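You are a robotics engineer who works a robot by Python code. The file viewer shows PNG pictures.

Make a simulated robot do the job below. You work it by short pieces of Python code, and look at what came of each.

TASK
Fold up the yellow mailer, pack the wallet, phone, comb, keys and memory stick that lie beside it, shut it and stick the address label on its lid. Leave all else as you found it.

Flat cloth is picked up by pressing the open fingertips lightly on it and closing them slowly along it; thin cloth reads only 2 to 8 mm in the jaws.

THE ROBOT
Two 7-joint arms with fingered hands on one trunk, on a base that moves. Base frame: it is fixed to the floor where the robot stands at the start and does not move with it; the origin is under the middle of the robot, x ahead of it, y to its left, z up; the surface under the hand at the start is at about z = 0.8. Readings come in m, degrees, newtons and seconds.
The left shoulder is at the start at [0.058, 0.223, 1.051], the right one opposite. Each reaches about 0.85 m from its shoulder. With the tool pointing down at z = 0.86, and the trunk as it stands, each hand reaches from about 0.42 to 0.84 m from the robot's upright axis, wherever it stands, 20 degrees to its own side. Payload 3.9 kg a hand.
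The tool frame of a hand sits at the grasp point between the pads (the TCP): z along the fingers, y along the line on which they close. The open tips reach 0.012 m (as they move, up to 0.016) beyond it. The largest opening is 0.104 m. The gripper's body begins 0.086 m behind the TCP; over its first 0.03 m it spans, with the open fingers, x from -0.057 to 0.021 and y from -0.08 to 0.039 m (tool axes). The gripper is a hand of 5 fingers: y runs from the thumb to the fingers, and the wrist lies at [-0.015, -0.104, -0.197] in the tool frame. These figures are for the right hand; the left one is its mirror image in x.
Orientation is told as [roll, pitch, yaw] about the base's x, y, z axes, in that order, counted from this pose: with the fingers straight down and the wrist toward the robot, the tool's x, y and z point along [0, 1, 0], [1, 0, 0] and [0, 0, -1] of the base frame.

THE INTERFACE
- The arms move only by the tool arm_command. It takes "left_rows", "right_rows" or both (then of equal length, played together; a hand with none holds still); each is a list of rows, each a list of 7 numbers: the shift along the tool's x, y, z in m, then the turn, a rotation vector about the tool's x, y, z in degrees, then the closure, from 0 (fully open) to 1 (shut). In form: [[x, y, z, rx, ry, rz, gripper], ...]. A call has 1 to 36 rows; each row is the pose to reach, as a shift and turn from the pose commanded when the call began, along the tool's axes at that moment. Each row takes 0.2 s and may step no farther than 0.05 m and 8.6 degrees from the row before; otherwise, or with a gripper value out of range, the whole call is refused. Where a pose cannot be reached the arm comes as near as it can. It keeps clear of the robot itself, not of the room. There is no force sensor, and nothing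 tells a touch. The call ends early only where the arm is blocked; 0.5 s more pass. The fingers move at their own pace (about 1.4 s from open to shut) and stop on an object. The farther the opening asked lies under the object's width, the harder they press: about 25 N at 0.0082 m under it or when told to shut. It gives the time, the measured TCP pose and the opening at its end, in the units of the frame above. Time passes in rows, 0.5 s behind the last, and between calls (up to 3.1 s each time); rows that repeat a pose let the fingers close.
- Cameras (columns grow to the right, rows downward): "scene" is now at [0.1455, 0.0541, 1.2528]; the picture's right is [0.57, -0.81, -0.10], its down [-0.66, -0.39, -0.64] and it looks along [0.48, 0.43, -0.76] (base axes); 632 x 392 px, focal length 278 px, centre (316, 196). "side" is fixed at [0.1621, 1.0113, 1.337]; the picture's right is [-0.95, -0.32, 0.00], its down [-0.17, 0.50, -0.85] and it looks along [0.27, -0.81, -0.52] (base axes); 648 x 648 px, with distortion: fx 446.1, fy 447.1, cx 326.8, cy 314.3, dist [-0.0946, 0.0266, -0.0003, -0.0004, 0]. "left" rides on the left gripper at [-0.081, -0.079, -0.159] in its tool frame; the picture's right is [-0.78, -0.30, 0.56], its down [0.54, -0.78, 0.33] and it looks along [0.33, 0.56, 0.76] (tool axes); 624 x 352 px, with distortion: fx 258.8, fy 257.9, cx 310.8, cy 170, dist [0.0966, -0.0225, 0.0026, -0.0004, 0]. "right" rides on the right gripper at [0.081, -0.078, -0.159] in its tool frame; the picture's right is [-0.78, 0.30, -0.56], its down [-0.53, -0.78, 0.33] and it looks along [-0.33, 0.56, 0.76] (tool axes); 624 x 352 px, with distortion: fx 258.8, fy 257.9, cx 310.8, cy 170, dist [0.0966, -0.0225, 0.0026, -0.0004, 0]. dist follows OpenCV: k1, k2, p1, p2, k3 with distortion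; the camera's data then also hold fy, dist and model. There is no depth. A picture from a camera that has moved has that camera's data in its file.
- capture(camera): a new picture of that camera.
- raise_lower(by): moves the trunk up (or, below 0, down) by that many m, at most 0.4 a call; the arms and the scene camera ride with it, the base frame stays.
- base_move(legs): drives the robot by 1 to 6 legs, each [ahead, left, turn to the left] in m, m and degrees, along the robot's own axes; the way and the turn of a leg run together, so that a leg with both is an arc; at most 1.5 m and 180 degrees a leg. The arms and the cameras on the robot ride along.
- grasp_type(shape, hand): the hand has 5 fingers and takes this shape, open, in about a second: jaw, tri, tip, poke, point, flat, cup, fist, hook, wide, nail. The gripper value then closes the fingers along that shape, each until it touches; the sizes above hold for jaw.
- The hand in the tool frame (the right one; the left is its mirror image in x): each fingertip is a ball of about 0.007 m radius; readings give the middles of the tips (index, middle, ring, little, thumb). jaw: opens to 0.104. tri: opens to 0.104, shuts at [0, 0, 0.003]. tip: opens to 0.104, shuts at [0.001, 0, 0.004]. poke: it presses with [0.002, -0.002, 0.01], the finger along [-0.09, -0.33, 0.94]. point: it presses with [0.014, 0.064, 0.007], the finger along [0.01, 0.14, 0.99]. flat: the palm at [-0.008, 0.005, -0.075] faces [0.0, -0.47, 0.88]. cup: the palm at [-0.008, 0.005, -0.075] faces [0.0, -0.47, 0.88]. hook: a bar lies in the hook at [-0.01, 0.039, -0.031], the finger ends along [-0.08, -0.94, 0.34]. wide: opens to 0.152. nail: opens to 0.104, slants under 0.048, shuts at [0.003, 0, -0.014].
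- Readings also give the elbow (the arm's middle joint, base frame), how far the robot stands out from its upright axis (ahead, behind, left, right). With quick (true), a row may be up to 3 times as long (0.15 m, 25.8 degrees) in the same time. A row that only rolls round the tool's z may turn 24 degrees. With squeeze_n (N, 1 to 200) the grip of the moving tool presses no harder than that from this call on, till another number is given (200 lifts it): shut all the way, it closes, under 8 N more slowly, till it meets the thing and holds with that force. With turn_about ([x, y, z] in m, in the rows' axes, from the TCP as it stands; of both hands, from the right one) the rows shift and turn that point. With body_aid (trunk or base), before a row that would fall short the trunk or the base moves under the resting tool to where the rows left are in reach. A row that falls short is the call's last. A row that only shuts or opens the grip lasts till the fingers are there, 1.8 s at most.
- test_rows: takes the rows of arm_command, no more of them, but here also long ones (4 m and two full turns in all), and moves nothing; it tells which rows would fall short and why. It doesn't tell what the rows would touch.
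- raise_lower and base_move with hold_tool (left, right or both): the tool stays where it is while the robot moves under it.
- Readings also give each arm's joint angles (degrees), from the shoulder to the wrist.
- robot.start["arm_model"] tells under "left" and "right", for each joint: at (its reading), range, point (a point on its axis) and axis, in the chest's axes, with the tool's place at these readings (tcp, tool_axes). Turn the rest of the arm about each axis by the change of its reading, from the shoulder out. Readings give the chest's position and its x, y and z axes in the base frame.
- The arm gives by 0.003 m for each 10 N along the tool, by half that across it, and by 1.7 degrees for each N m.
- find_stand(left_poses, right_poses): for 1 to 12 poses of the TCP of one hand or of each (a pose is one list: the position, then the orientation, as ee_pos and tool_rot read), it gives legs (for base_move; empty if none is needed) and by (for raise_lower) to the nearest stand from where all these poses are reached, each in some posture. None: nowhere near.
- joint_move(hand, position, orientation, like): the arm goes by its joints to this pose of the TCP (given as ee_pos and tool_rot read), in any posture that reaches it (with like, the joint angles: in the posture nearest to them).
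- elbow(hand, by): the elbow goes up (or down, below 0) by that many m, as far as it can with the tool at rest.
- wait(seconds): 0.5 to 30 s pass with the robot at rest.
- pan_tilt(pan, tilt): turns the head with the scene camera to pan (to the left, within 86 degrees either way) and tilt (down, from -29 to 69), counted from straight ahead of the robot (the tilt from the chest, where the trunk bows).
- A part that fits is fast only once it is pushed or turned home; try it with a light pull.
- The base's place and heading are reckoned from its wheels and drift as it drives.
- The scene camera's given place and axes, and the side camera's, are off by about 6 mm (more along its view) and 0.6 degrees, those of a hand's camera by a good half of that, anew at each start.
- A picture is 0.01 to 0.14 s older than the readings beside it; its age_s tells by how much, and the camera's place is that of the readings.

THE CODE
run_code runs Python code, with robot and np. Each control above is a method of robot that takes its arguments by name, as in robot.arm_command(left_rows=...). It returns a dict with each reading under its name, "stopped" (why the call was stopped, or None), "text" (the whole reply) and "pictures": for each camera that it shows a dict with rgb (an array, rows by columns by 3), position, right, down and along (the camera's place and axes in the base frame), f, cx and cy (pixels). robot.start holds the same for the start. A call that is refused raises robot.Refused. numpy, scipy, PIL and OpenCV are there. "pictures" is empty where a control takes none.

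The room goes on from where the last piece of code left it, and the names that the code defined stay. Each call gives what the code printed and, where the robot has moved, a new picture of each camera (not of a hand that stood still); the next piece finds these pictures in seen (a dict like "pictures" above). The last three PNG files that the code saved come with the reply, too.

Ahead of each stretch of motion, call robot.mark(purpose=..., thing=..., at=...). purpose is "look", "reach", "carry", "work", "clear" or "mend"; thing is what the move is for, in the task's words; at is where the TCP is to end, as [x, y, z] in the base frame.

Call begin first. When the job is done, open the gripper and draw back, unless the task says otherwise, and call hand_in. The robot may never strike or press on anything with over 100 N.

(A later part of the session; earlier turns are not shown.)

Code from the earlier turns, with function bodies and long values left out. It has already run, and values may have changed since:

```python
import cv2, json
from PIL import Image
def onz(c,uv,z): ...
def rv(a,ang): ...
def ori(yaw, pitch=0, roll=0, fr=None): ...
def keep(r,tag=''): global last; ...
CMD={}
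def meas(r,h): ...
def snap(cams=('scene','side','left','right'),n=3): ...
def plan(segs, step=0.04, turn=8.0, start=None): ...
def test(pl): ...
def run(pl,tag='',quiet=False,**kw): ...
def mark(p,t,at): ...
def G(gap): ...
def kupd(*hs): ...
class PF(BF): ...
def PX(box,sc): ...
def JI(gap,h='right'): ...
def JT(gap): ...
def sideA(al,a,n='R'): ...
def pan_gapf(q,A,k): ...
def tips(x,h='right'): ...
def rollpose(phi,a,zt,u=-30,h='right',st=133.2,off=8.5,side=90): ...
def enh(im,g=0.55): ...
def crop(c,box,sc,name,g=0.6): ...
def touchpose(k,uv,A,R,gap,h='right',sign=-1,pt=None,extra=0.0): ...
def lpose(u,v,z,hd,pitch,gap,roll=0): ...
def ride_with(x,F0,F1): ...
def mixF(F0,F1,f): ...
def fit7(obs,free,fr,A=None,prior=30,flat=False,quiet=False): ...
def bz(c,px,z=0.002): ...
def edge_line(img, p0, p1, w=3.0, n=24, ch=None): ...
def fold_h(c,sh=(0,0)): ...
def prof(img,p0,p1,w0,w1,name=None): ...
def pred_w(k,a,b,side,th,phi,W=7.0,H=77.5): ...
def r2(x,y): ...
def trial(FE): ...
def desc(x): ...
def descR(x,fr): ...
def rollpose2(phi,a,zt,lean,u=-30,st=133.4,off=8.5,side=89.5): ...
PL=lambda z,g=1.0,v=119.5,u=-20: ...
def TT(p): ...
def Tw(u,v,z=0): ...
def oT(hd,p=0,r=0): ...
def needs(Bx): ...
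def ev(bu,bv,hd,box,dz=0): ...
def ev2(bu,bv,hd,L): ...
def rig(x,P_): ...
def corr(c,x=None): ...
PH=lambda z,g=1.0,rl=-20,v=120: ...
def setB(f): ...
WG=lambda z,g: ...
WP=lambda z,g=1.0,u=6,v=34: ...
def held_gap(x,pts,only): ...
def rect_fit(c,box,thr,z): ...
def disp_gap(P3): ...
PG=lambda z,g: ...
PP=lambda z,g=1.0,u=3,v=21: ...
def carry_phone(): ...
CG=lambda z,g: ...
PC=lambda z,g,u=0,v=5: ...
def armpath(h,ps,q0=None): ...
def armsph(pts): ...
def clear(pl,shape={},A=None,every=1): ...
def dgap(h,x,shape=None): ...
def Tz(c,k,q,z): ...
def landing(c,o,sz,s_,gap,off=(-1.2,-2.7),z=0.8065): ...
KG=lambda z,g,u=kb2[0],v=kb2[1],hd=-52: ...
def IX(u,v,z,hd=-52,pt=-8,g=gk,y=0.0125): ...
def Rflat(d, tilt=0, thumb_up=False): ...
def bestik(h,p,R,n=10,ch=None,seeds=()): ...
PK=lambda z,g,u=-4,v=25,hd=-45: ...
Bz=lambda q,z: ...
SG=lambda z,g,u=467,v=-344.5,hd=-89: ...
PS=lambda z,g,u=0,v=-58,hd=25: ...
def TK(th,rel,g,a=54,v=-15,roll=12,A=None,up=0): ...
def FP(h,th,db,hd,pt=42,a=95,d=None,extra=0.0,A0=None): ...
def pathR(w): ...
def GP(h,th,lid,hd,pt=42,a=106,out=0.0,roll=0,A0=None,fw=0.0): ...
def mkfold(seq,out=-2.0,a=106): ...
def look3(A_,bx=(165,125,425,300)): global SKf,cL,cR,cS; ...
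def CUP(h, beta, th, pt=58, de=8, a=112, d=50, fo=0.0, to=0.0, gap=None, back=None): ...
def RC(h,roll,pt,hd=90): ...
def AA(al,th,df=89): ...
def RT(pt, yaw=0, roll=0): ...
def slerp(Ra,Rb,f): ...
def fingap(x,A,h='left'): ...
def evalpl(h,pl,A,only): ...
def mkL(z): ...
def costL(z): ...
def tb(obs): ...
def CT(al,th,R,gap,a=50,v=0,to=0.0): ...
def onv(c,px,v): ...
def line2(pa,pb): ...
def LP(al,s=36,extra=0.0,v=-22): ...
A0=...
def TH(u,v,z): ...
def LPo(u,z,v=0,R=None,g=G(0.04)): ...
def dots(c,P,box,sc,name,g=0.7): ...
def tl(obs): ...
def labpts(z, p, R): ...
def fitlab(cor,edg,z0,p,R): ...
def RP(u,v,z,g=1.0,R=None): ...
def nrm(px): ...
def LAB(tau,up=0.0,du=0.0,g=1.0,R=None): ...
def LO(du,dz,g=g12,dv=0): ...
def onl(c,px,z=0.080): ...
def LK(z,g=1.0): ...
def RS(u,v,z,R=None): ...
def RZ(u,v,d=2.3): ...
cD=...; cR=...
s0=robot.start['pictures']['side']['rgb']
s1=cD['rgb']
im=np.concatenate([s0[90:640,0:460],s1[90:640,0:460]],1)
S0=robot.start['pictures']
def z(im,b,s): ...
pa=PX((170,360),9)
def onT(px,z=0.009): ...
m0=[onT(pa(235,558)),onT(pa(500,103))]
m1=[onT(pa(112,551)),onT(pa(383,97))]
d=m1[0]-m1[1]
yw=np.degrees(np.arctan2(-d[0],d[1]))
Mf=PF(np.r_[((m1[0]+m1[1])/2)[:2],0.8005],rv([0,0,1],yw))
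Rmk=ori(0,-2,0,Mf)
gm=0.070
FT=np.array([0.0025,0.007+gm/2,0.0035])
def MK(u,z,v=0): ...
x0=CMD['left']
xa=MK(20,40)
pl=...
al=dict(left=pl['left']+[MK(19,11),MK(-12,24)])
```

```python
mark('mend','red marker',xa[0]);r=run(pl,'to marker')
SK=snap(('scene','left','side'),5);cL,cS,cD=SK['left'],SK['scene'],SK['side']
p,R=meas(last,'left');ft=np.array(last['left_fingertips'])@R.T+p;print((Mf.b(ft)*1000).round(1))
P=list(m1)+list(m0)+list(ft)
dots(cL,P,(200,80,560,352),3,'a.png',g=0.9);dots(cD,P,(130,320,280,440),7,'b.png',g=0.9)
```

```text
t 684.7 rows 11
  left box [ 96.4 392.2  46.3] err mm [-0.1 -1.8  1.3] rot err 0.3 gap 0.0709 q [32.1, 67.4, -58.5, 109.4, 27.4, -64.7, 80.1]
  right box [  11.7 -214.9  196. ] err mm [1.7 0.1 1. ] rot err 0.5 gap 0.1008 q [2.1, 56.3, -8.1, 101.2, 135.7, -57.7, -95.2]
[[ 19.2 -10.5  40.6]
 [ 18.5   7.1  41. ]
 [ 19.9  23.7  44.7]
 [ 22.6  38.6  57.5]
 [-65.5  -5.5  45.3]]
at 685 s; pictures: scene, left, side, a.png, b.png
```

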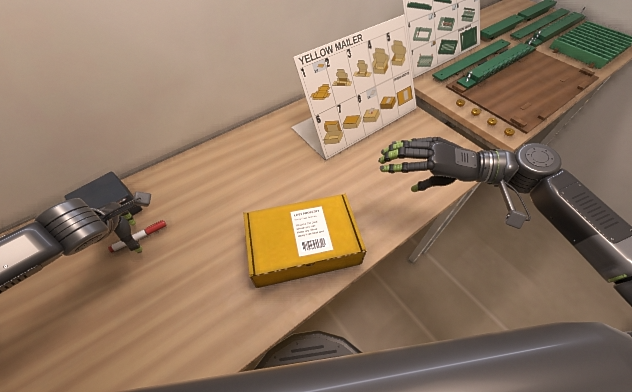

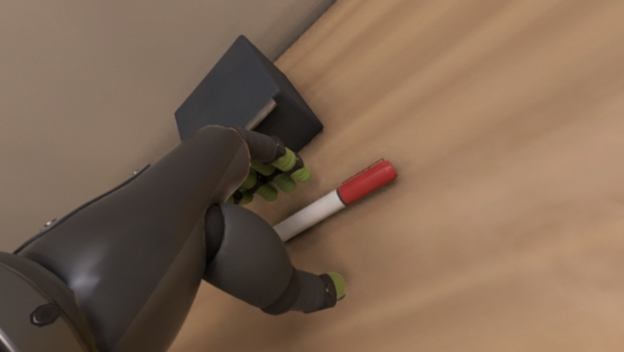

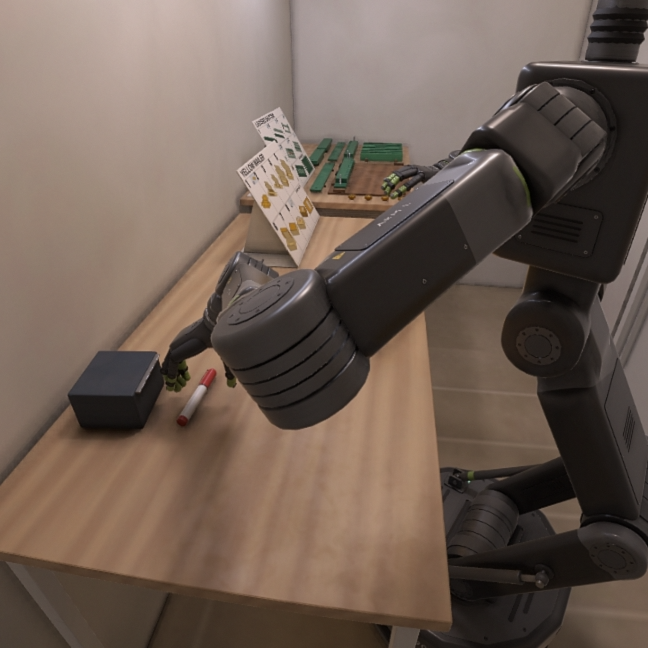

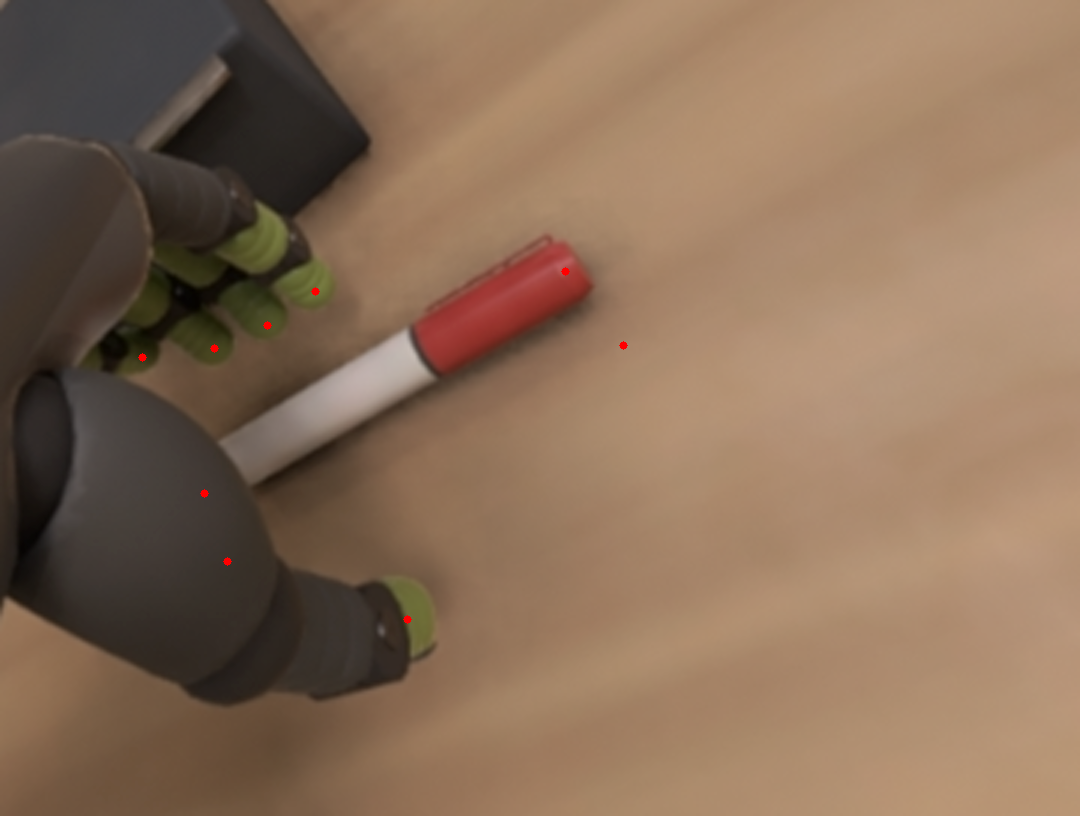

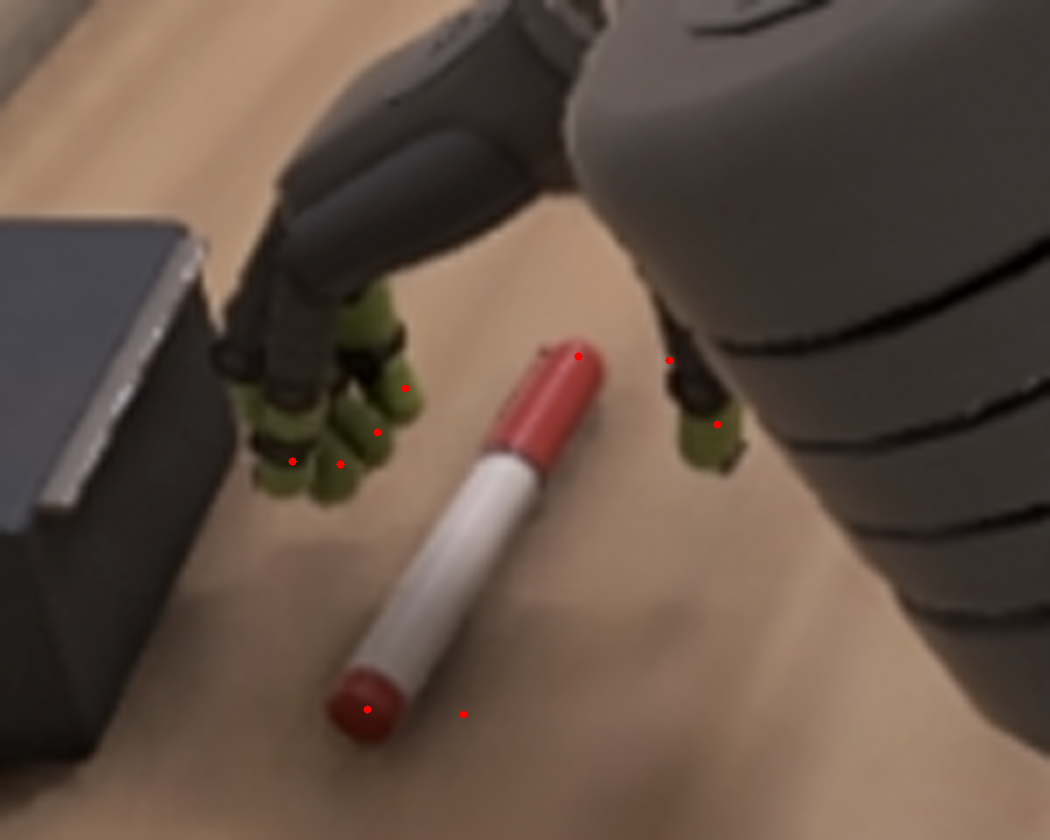

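```python
kupd('left');D_=15.3
def cam(psi,p0=82,x0=-2.0): return MK(x0-D_*np.radians(p0-psi)+D_*np.sin(np.radians(psi)),9+D_*np.cos(np.radians(psi)))
pl=plan([dict(left=MK(19,22)),dict(left=MK(18,13)),dict(left=MK(16,11))]+[dict(left=cam(ps)) for ps in (82,73,64,55,46,38,32,28)])
mark('mend','red marker',pl['left'][-1][0]);r=run(pl,'roll marker')
SK=snap(('scene','left','side'),5);cL,cS,cD=SK['left'],SK['scene'],SK['side']
P=list(m1)+list(m0)
dots(cL,P,(200,80,560,352),3,'a.png',g=0.9);Image.fromarray(np.concatenate([z(S0['side']['rgb'],(170,360,240,435),9),z(cD['rgb'],(170,360,240,435),9)],1)).save('b.png')
```

```text
t 687.1 rows 11
  left box [ 70.1 383.6  27.8] err mm [0.8 0.7 0.3] rot err 0.1 gap 0.0710 q [27.6, 67.6, -59.1, 112.7, 22.2, -65.0, 85.1]
  right box [  11.6 -214.8  196. ] err mm [1.6 0.2 1. ] rot err 0.5 gap 0.1008 q [2.1, 56.3, -8.1, 101.1, 135.7, -57.7, -95.2]
at 687 s; pictures: scene, left, side, a.png, b.png
```

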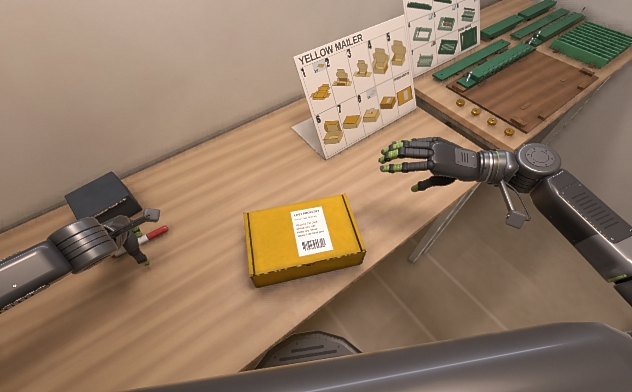

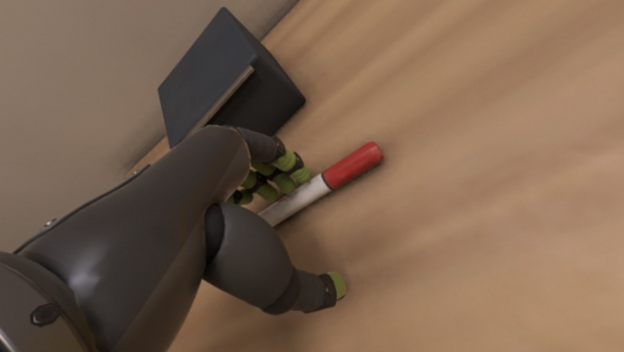

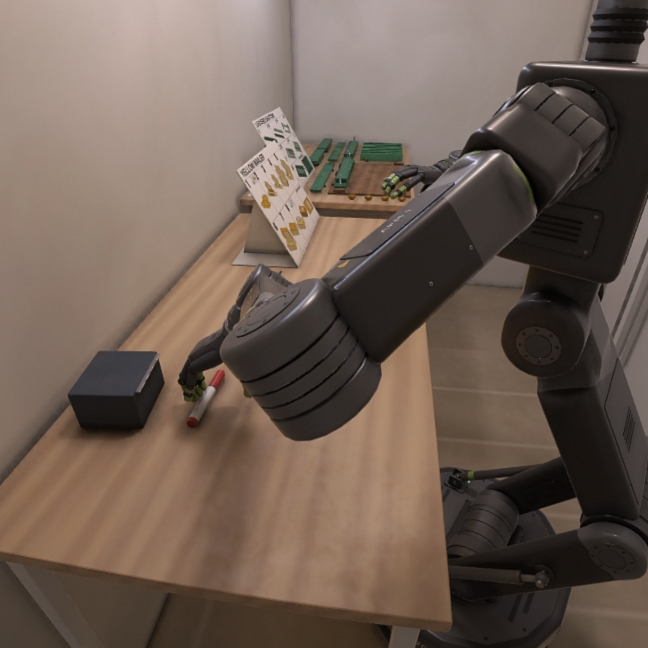

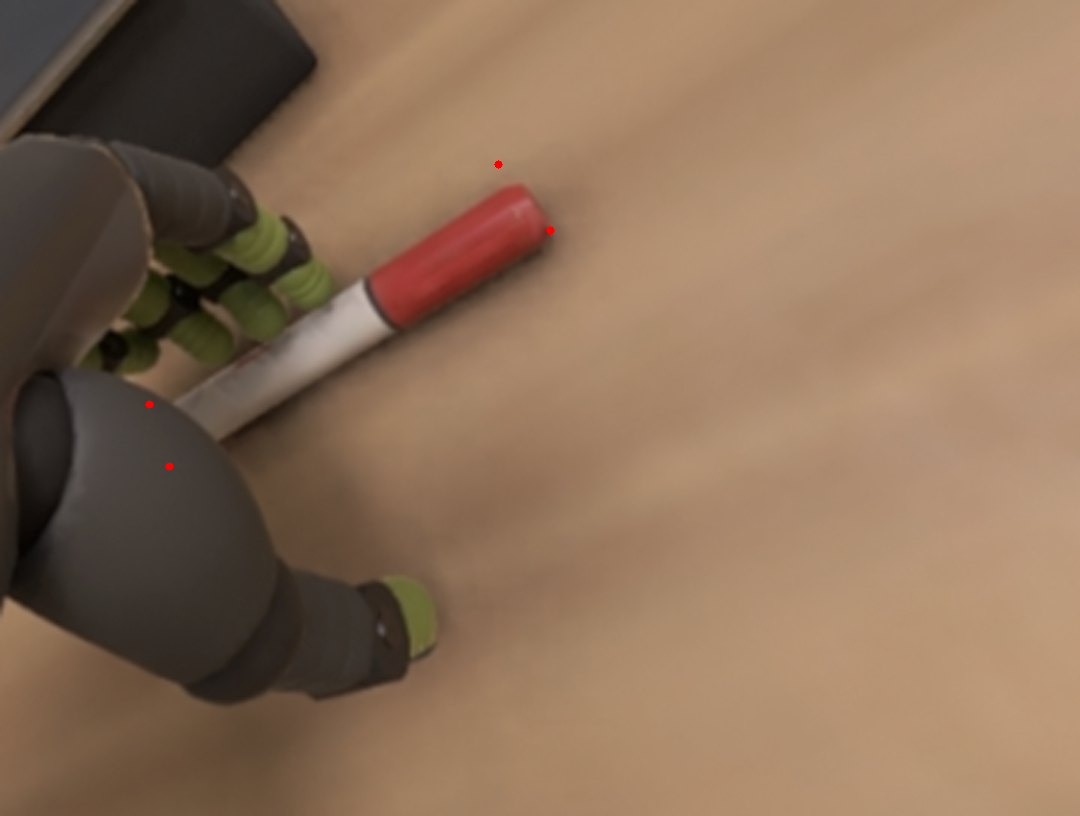

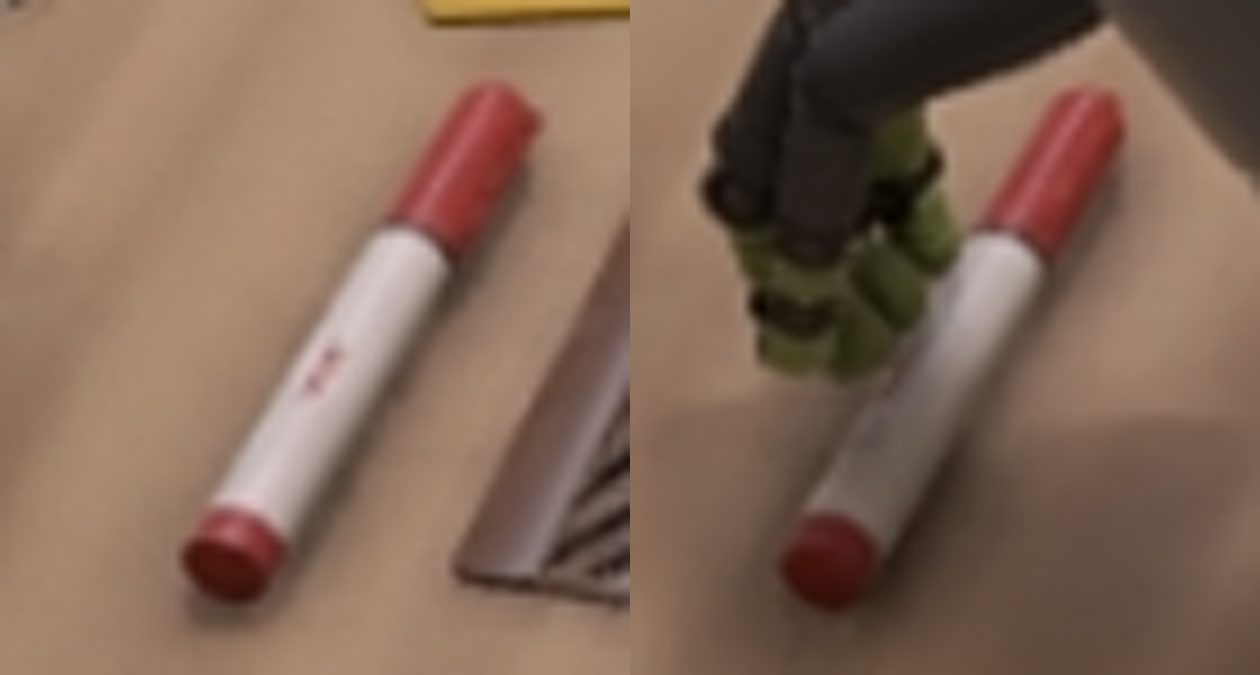

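```python
def cam2(ps): return cam(ps,p0=72,x0=-17.0)
pl=plan([dict(left=MK(-2,21)),dict(left=MK(1,14.5))]+[dict(left=cam2(ps)) for ps in (72,63,55,49,46)])
mark('mend','red marker',pl['left'][-1][0]);r=run(pl,'roll marker 2')
SK=snap(('scene','left','side'),5);cL,cS,cD=SK['left'],SK['scene'],SK['side']
dots(cL,P,(200,80,560,352),3,'a.png',g=0.9);Image.fromarray(np.concatenate([z(S0['side']['rgb'],(170,360,240,435),9),z(cD['rgb'],(170,360,240,435),9)],1)).save('b.png')
```

```text
t 689.0 rows 7
  left box [ 67.5 382.5  25.9] err mm [1.6 0.9 1.3] rot err 0.1 gap 0.0710 q [26.9, 67.8, -58.9, 112.8, 21.7, -64.7, 85.4]
  right box [  11.7 -214.9  196. ] err mm [1.7 0.1 1. ] rot err 0.5 gap 0.1008 q [2.1, 56.3, -8.1, 101.1, 135.7, -57.7, -95.2]
at 689 s; pictures: scene, side, a.png, b.png
```

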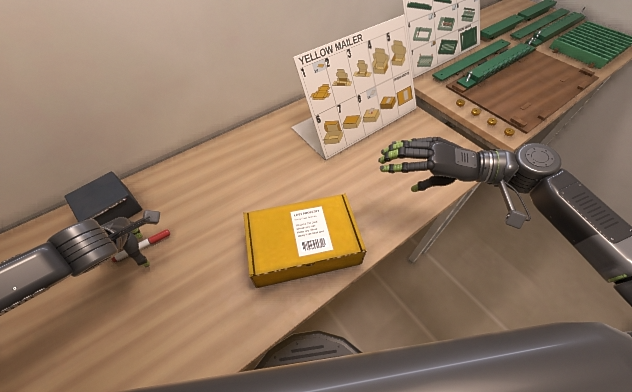

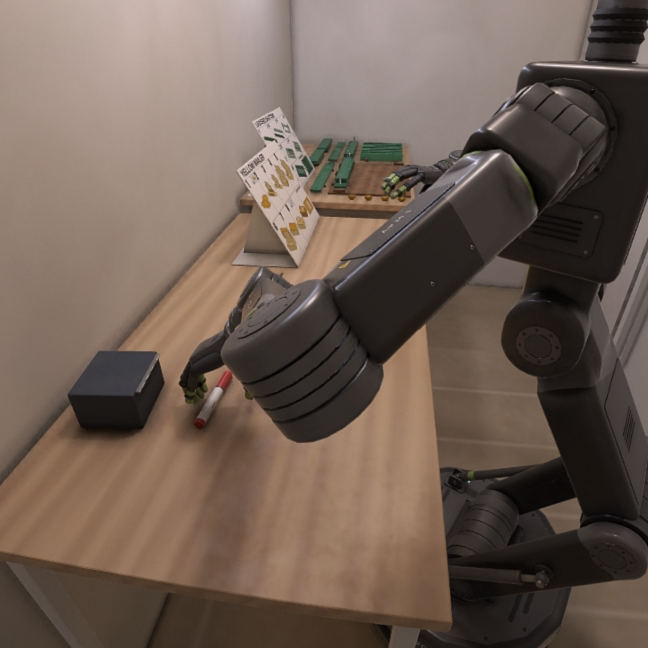

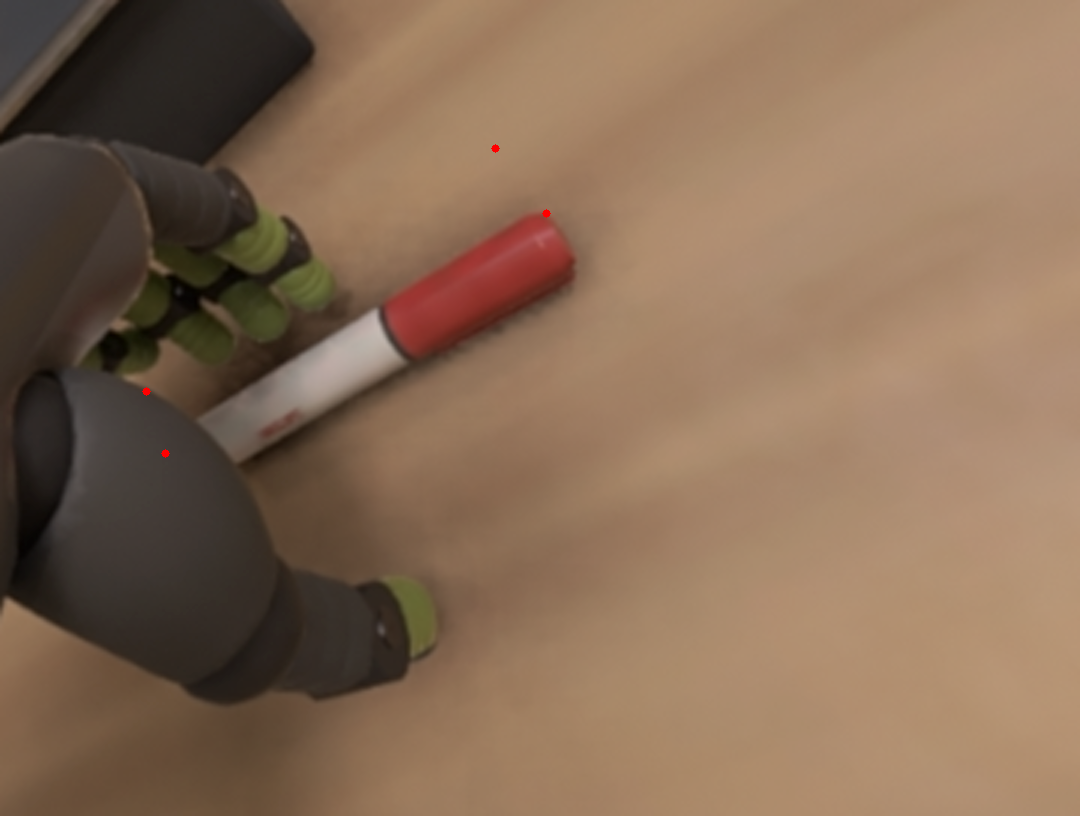

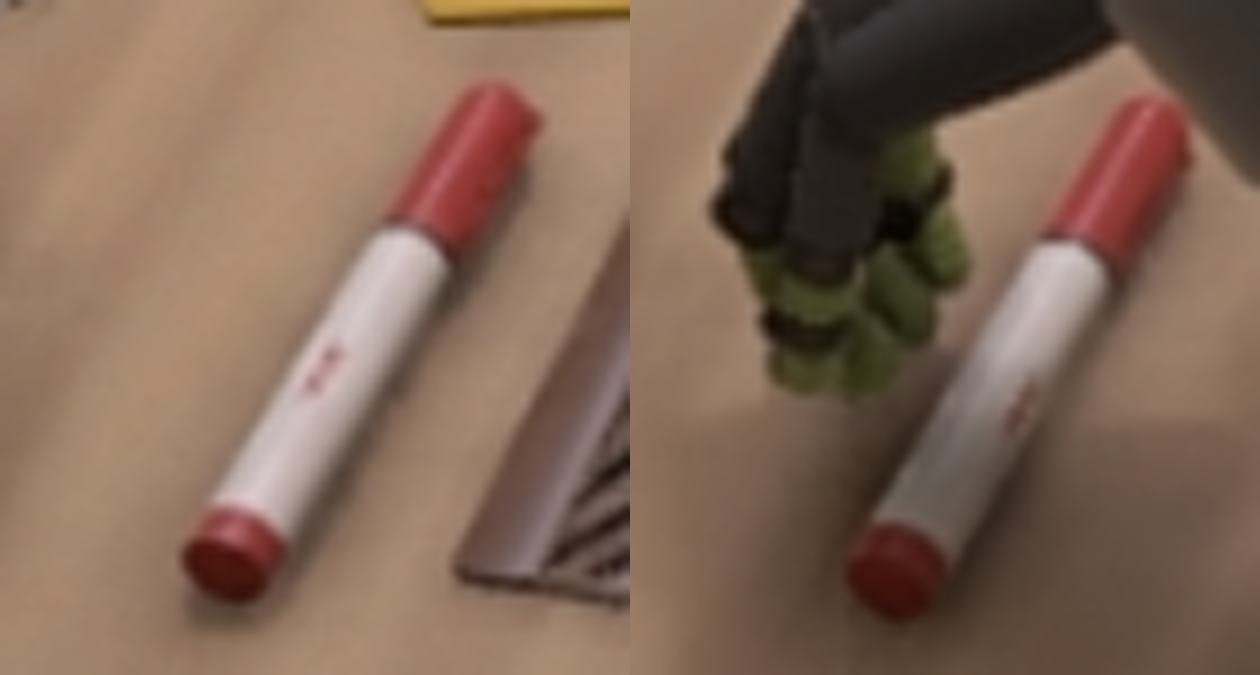

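```python
SK=snap(('left','side'),8);cL,cD=SK['left'],SK['side']
Image.fromarray(np.concatenate([z(S0['side']['rgb'],(185,365,235,435),12),z(cD['rgb'],(185,365,235,435),12)],1)).save('b.png');crop(cL,(260,140,410,245),8,'a.png',g=0.9)
```

```text
at 689 s; pictures: b.png, a.png
```

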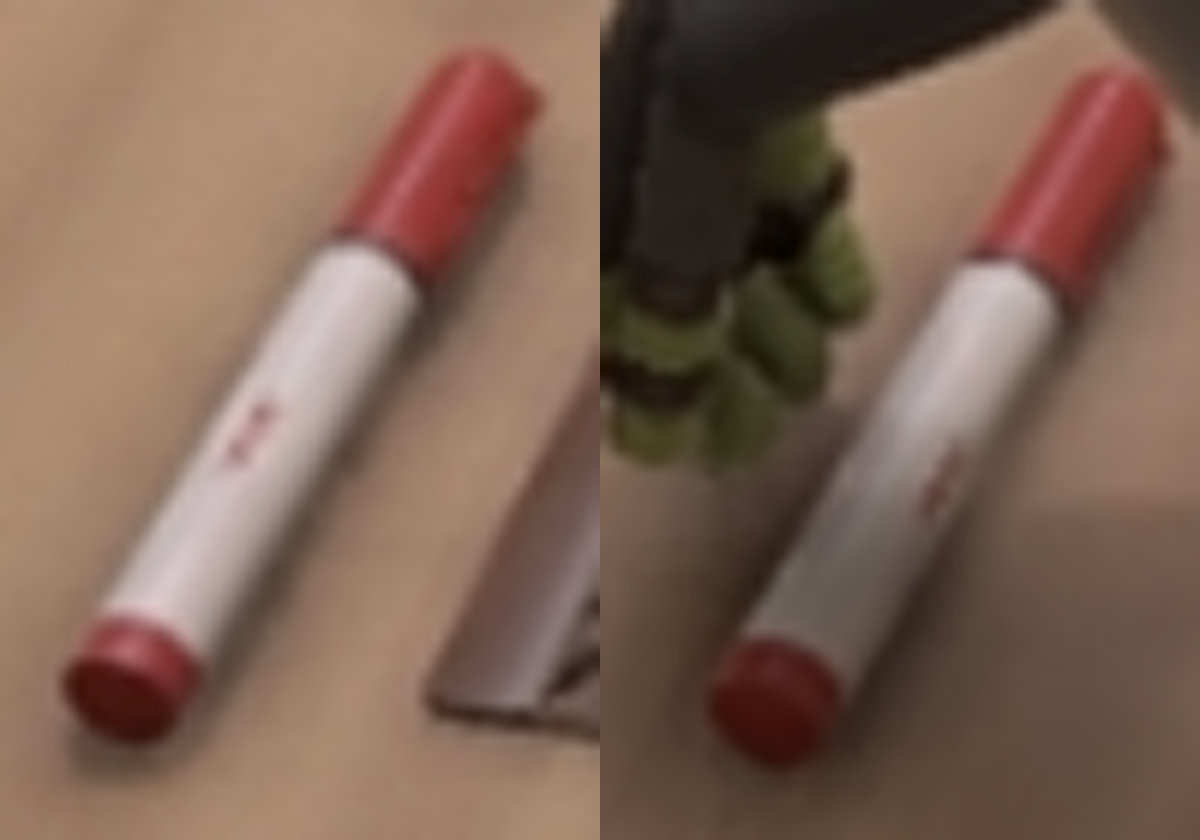

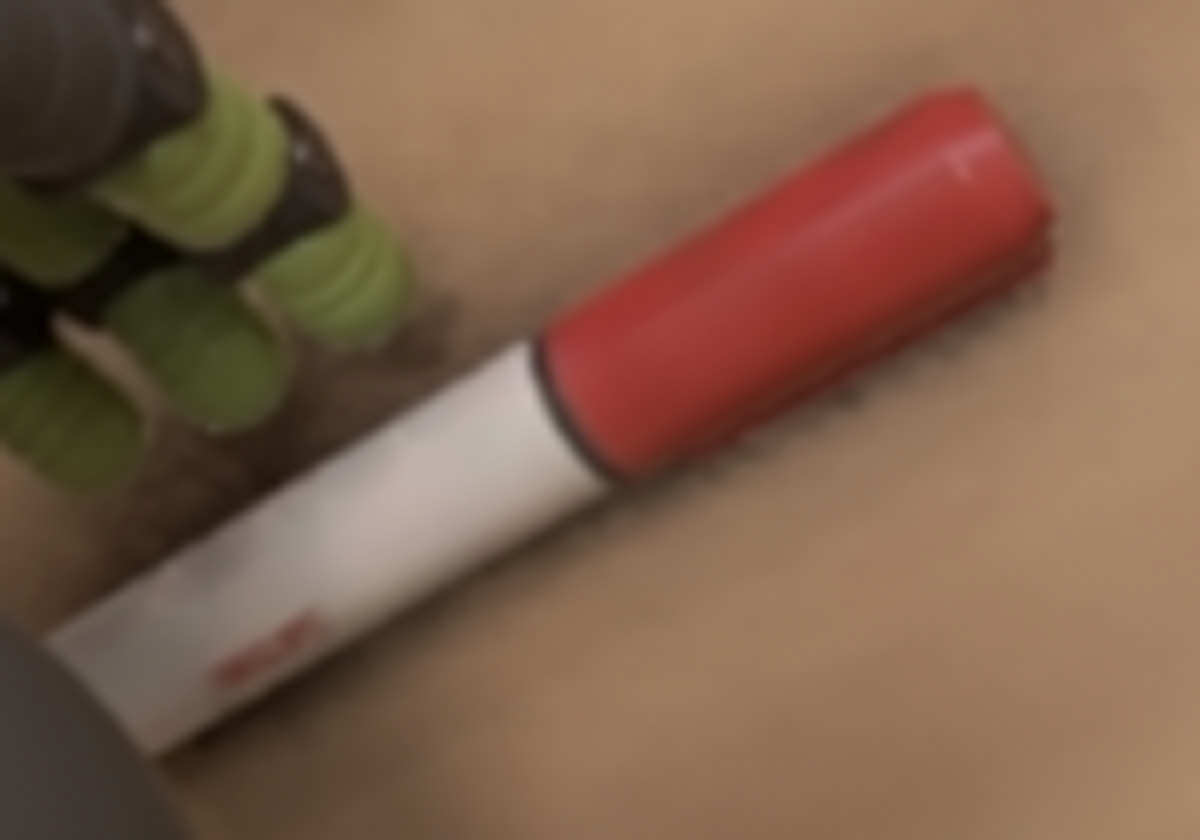

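```python
pb=PX((185,365),12)
e0=Mf.b(onT(pb(132,680)))*1000;e1=Mf.b(onT(pb(176,703)))*1000;k0=Mf.b(onT(pb(378,262)))*1000;k1=Mf.b(onT(pb(418,283)))*1000;print(e0.round(1),e1.round(1),k0.round(1),k1.round(1))
c0=(e1[0]+2*k1[0])/3-1.8
Rth=ori(0,2,0,Mf);gt=0.044
def MT(u,z,v=-3,R=None,g=gt):
    R=Rth if R is None else R;return (Mf.w(np.array([u,v,z])/1000)-R@JT(g),R,G(g))
def camt(ps,p0=72): return MT(c0+D_*np.radians(p0-ps)-D_*np.sin(np.radians(ps)),9+D_*np.cos(np.radians(ps)))
x0=CMD['left'];print(c0,(Mf.b(x0[0]+x0[1]@JT(0.07))*1000).round(1))
pl=plan([dict(left=MT(c0-45,24,-4,slerp(Rmk,Rth,0.5),0.057)),dict(left=MT(c0-26,17)),dict(left=MT(c0-19,14)),dict(left=MT(c0-16.5,13.7))]+[dict(left=camt(ps)) for ps in (72,67,62,58,55)])
for x in pl['left']:
    gp=0.104*(1-x[2]);print((Mf.b(x[0]+x[1]@JT(gp))*1000).round(1),(Mf.b(x[0]+x[1]@JI(gp,'left'))*1000).round(1),dgap('left',x)[0])
mark('mend','red marker',pl['left'][-1][0]);r=run(pl,'roll marker 3')
SK=snap(('left','side'),8);cL,cD=SK['left'],SK['side']
Image.fromarray(np.concatenate([z(S0['side']['rgb'],(185,365,235,435),12),z(cD['rgb'],(185,365,235,435),12)],1)).save('b.png');crop(cL,(260,160,440,300),6,'a.png',g=0.9)
```

```text
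[-22.5  63.7   9. ] [-30.2  66.6   9. ] [-24.2 -24.6   9. ] [-31.8 -21.2   9. ]
-33.089271390840764 [-97.8  -2.5  24.1]
[-78.1  -4.   24. ] [ -6.1 -10.   23. ] 65
[-59.1  -3.   17. ] [-0.1 -9.  18.1] 56
[-52.1  -3.   14. ] [ 6.9 -9.  15.1] 49
[-49.6  -3.   13.7] [ 9.4 -9.  14.8] 47
[-47.6  -3.   13.7] [11.4 -9.  14.8] 45
[-45.8  -3.   15. ] [13.2 -9.  16. ] 43
[-43.9  -3.   16.2] [15.1 -9.  17.2] 41
[-42.3  -3.   17.1] [16.7 -9.  18.2] 40
[-41.1  -3.   17.8] [17.9 -9.  18.8] 39
t 692.0 rows 9
  left box [105.9 399.4  22.5] err mm [-0.7  1.9  1.7] rot err 0.1 gap 0.0444 q [28.3, 64.9, -58.2, 106.1, 18.7, -61.5, 83.5]
  right box [  12.  -215.2  195.7] err mm [ 2.  -0.2  0.7] rot err 0.5 gap 0.1008 q [2.1, 56.3, -8.1, 101.1, 135.7, -57.7, -95.2]
at 692 s; pictures: scene, left, side, b.png, a.png
```

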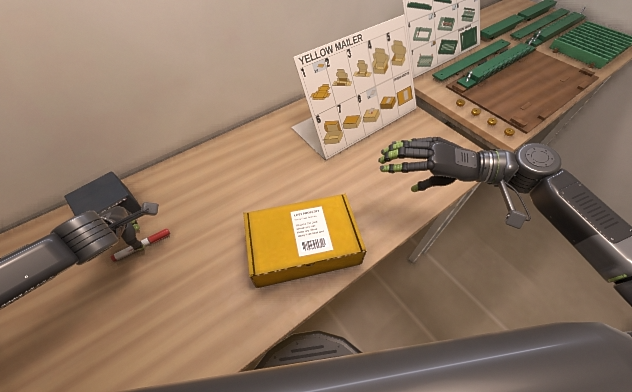

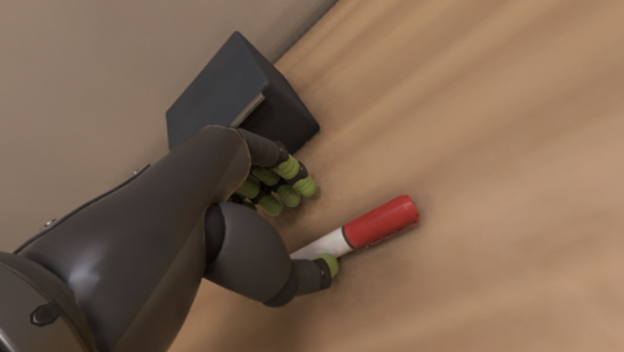

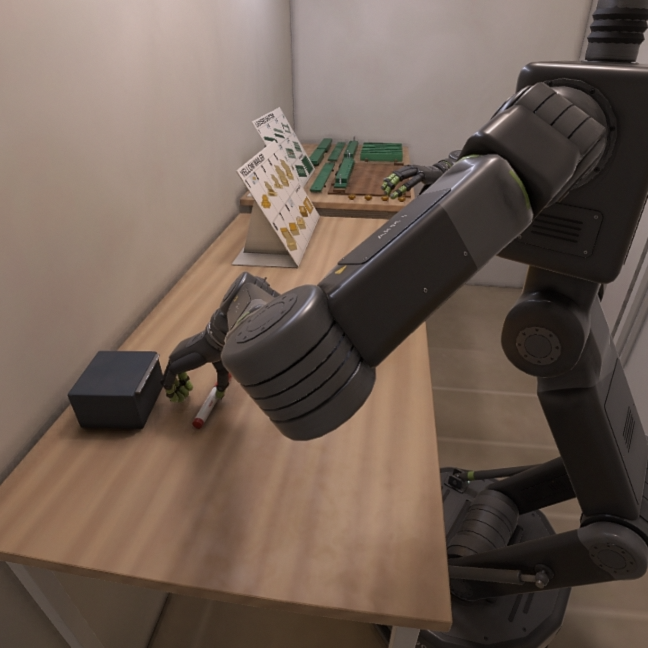

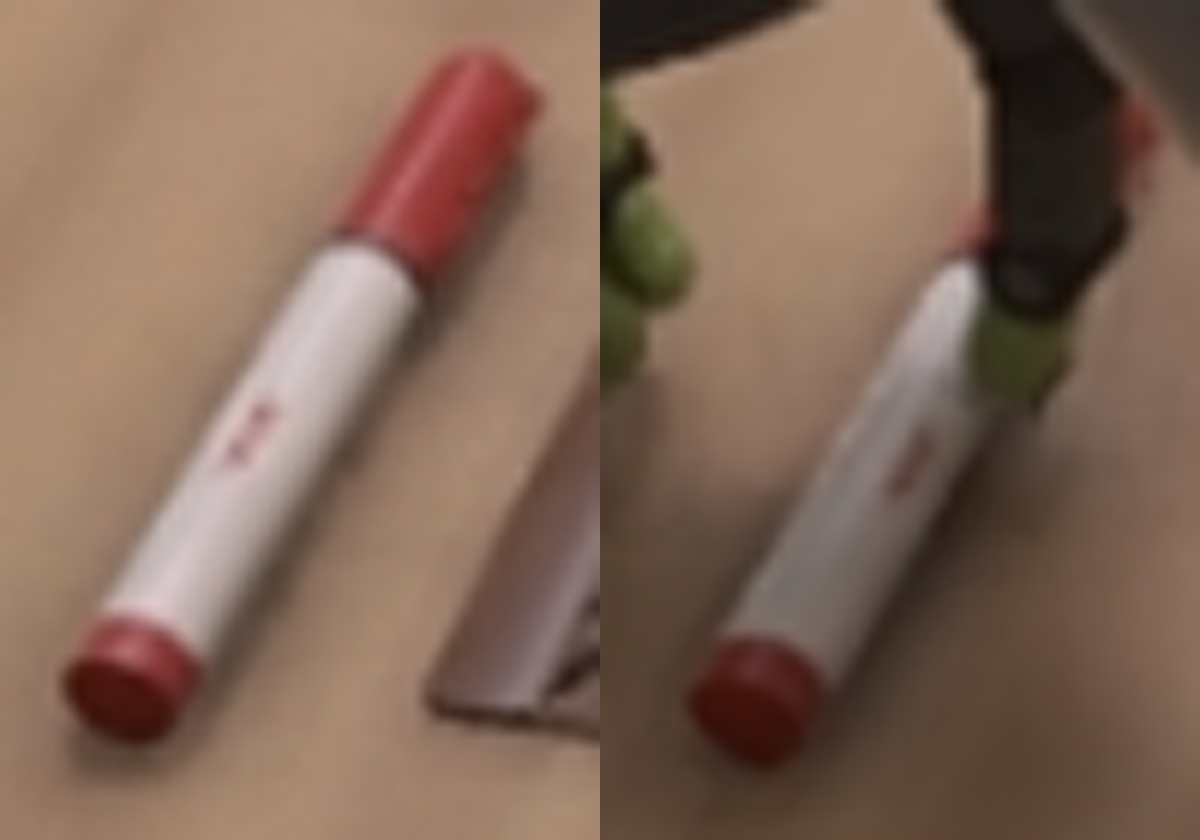

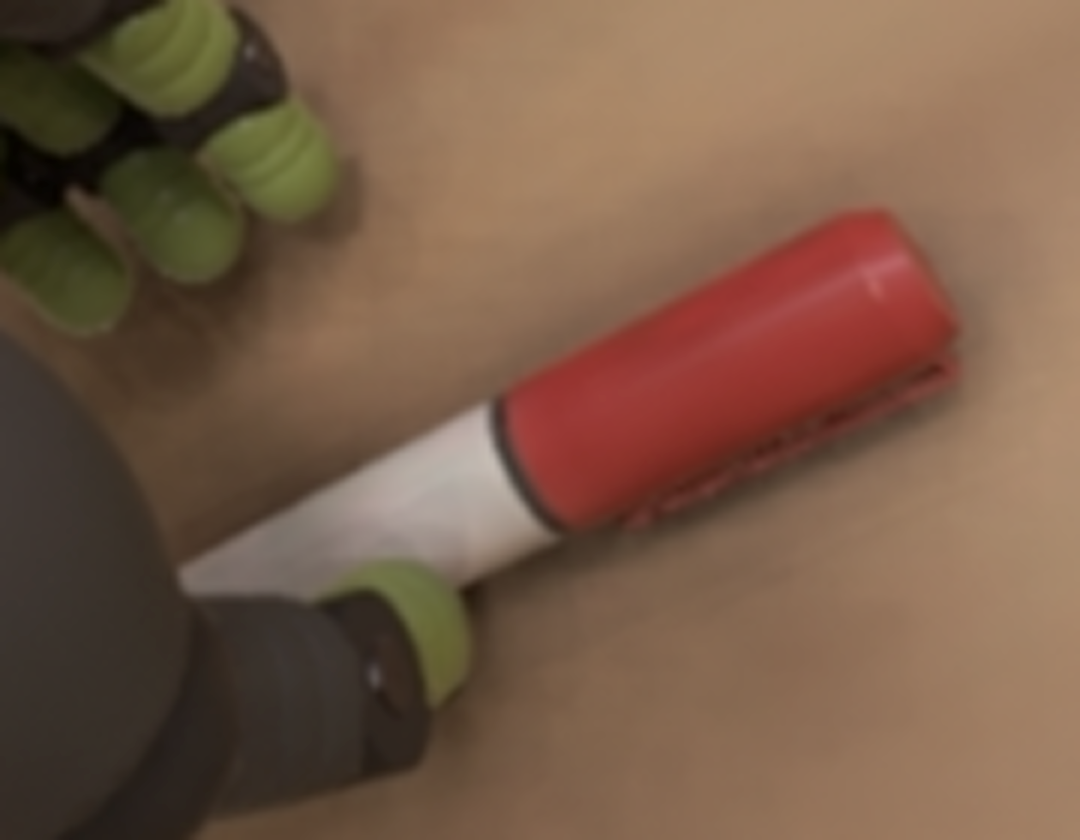

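```python
xe=camt(42);up=lambda du,dz,g,dv=0:(xe[0]+Mf.R@np.array([du,dv,dz])/1000,Rth,G(g))
pl=plan([dict(left=camt(ps)) for ps in (51,47,44,42,42)]+[dict(left=up(-1.5,4,gt)),dict(left=up(-3,20,gt)),dict(left=up(-18,55,0.06))])
Rend=ori(-8,22,0,Mf)
pl2=plan([dict(left=(xe[0]+Mf.R@np.array([-0.07,-0.015,0.13]),Rend,0.0),n=4)],start=dict(CMD,left=list(pl['left'][-1])))
al=dict(left=pl['left']+pl2['left']);clear(dict(left=al['left'][5:]),A=A0);t=test(al)
if 'short' not in t['text']:
    mark('mend','red marker',al['left'][-1][0]);r=run(al,'roll marker 4')
    SK=snap(('scene','left','side'),8);cL,cD,cS=SK['left'],SK['side'],SK['scene']
    Image.fromarray(np.concatenate([z(S0['side']['rgb'],(185,365,235,435),12),z(cD['rgb'],(185,365,235,435),12)],1)).save('b.png')
```

```text
left
  0 [657. 403.  27.] hand sideL 175 arm sideL 240 disp 34 tab 16 e0.0000 m39 [ 29.  65. -58. 105.  20. -61.  82.]
  1 [656. 403.  43.] hand sideL 185 arm sideL 248 disp 37 tab 32 e0.0000 m36 [ 30.  66. -57. 108.  21. -63.  82.]
  2 [641. 404.  78.] hand sideL 205 arm sideL 264 disp 56 tab 67 e0.0000 m29 [ 31.  70. -56. 115.  24. -67.  82.]
  3 [628. 400.  97.] hand sideL 206 arm sideL 262 disp 70 tab 81 e0.0000 m23 [ 29.  72. -56. 121.  18. -68.  87.]
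  4 [615. 397. 116.] hand sideL 208 arm sideL 260 disp 88 tab 95 e0.0000 m17 [ 27.  75. -56. 127.  11. -70.  91.]
  5 [602. 393. 135.] hand sideL 209 arm sideL 259 disp 110 tab 108 e0.0000 m12 [ 25.  77. -57. 132.   3. -71.  94.]
  6 [589. 390. 153.] hand sideL 210 arm sideL 259 disp 135 tab 121 e0.0000 m7 [ 23.  78. -58. 137.  -4. -73.  97.]
TEST 12 every row is in reach
left fingertips at the last pose, as now bent (base frame): [[0.534, 0.492, 0.962], [0.533, 0.509, 0.962], [0.532, 0.526, 0.966], [0.529, 0.541, 0.978], [0.479, 0.496, 0.941]]
t 695.0 rows 12
  left box [ 50.6 361.2 152.8] err mm [-2.   1.7 -0.6] rot err 0.4 gap 0.0971 q [21.7, 78.9, -56.0, 137.7, -4.3, -73.3, 96.5]
  right box [  11.7 -215.1  195.8] err mm [ 1.7 -0.1  0.8] rot err 0.5 gap 0.1008 q [2.1, 56.3, -8.1, 101.1, 135.7, -57.7, -95.2]
at 708 s; pictures: scene, left, side, b.png
```

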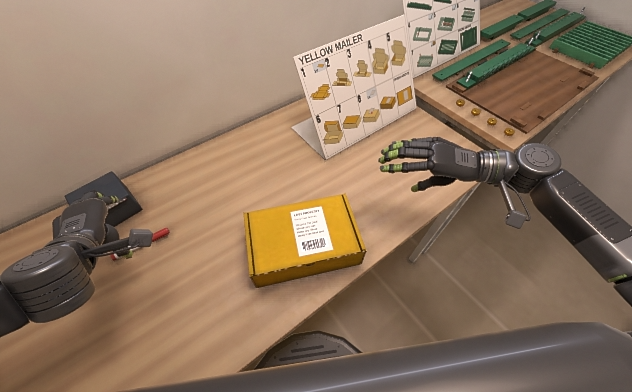

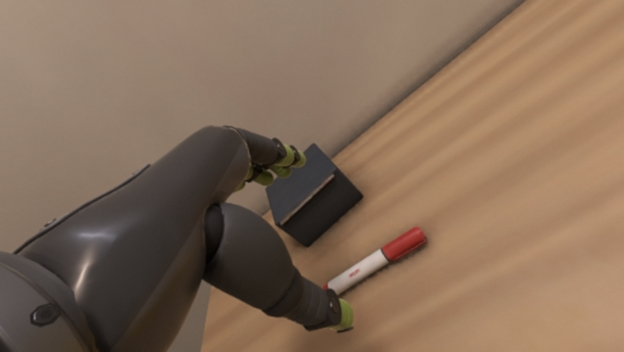

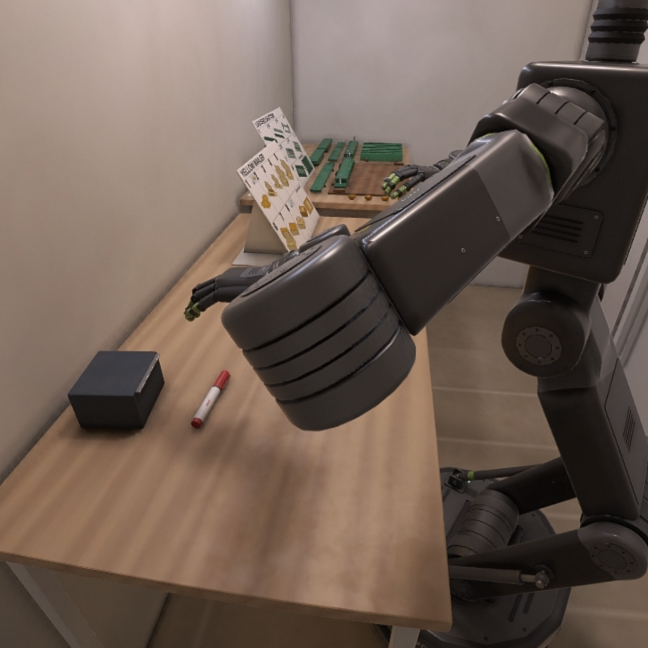

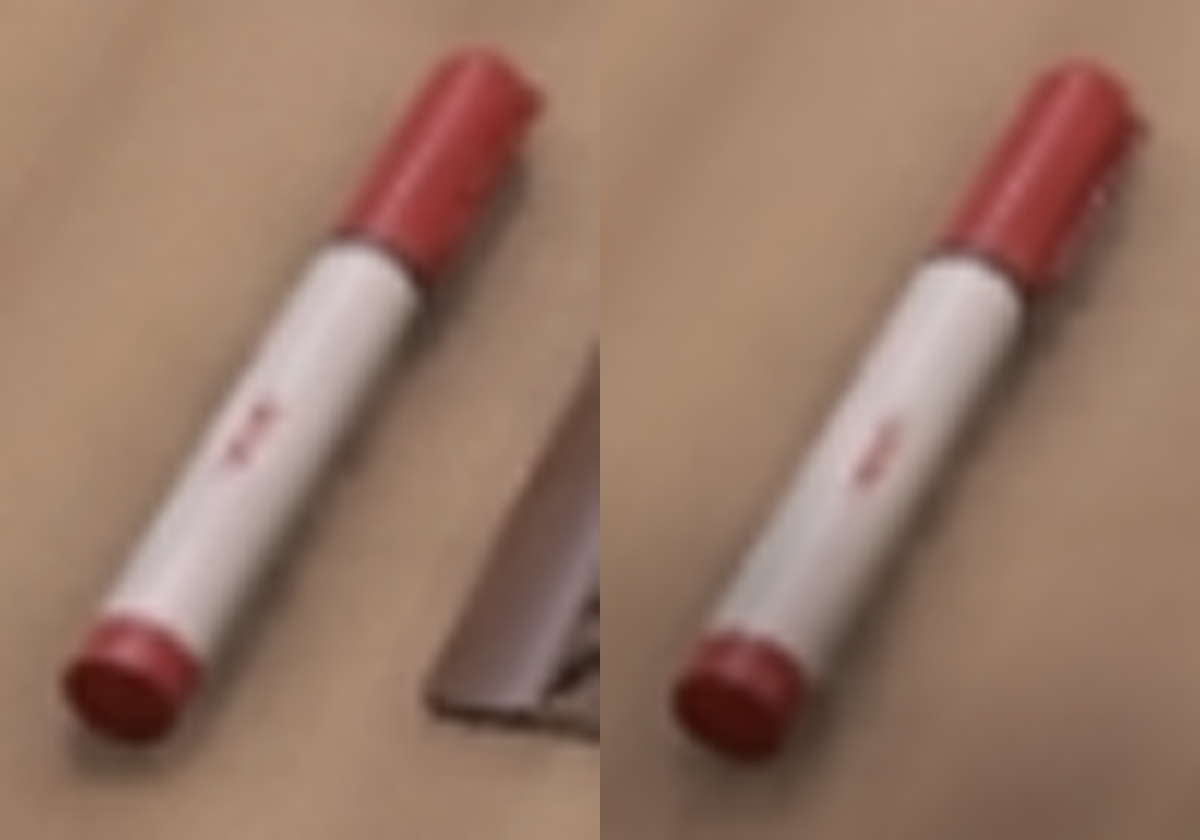

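Request:
hand_in()

```text
Handed in.
```

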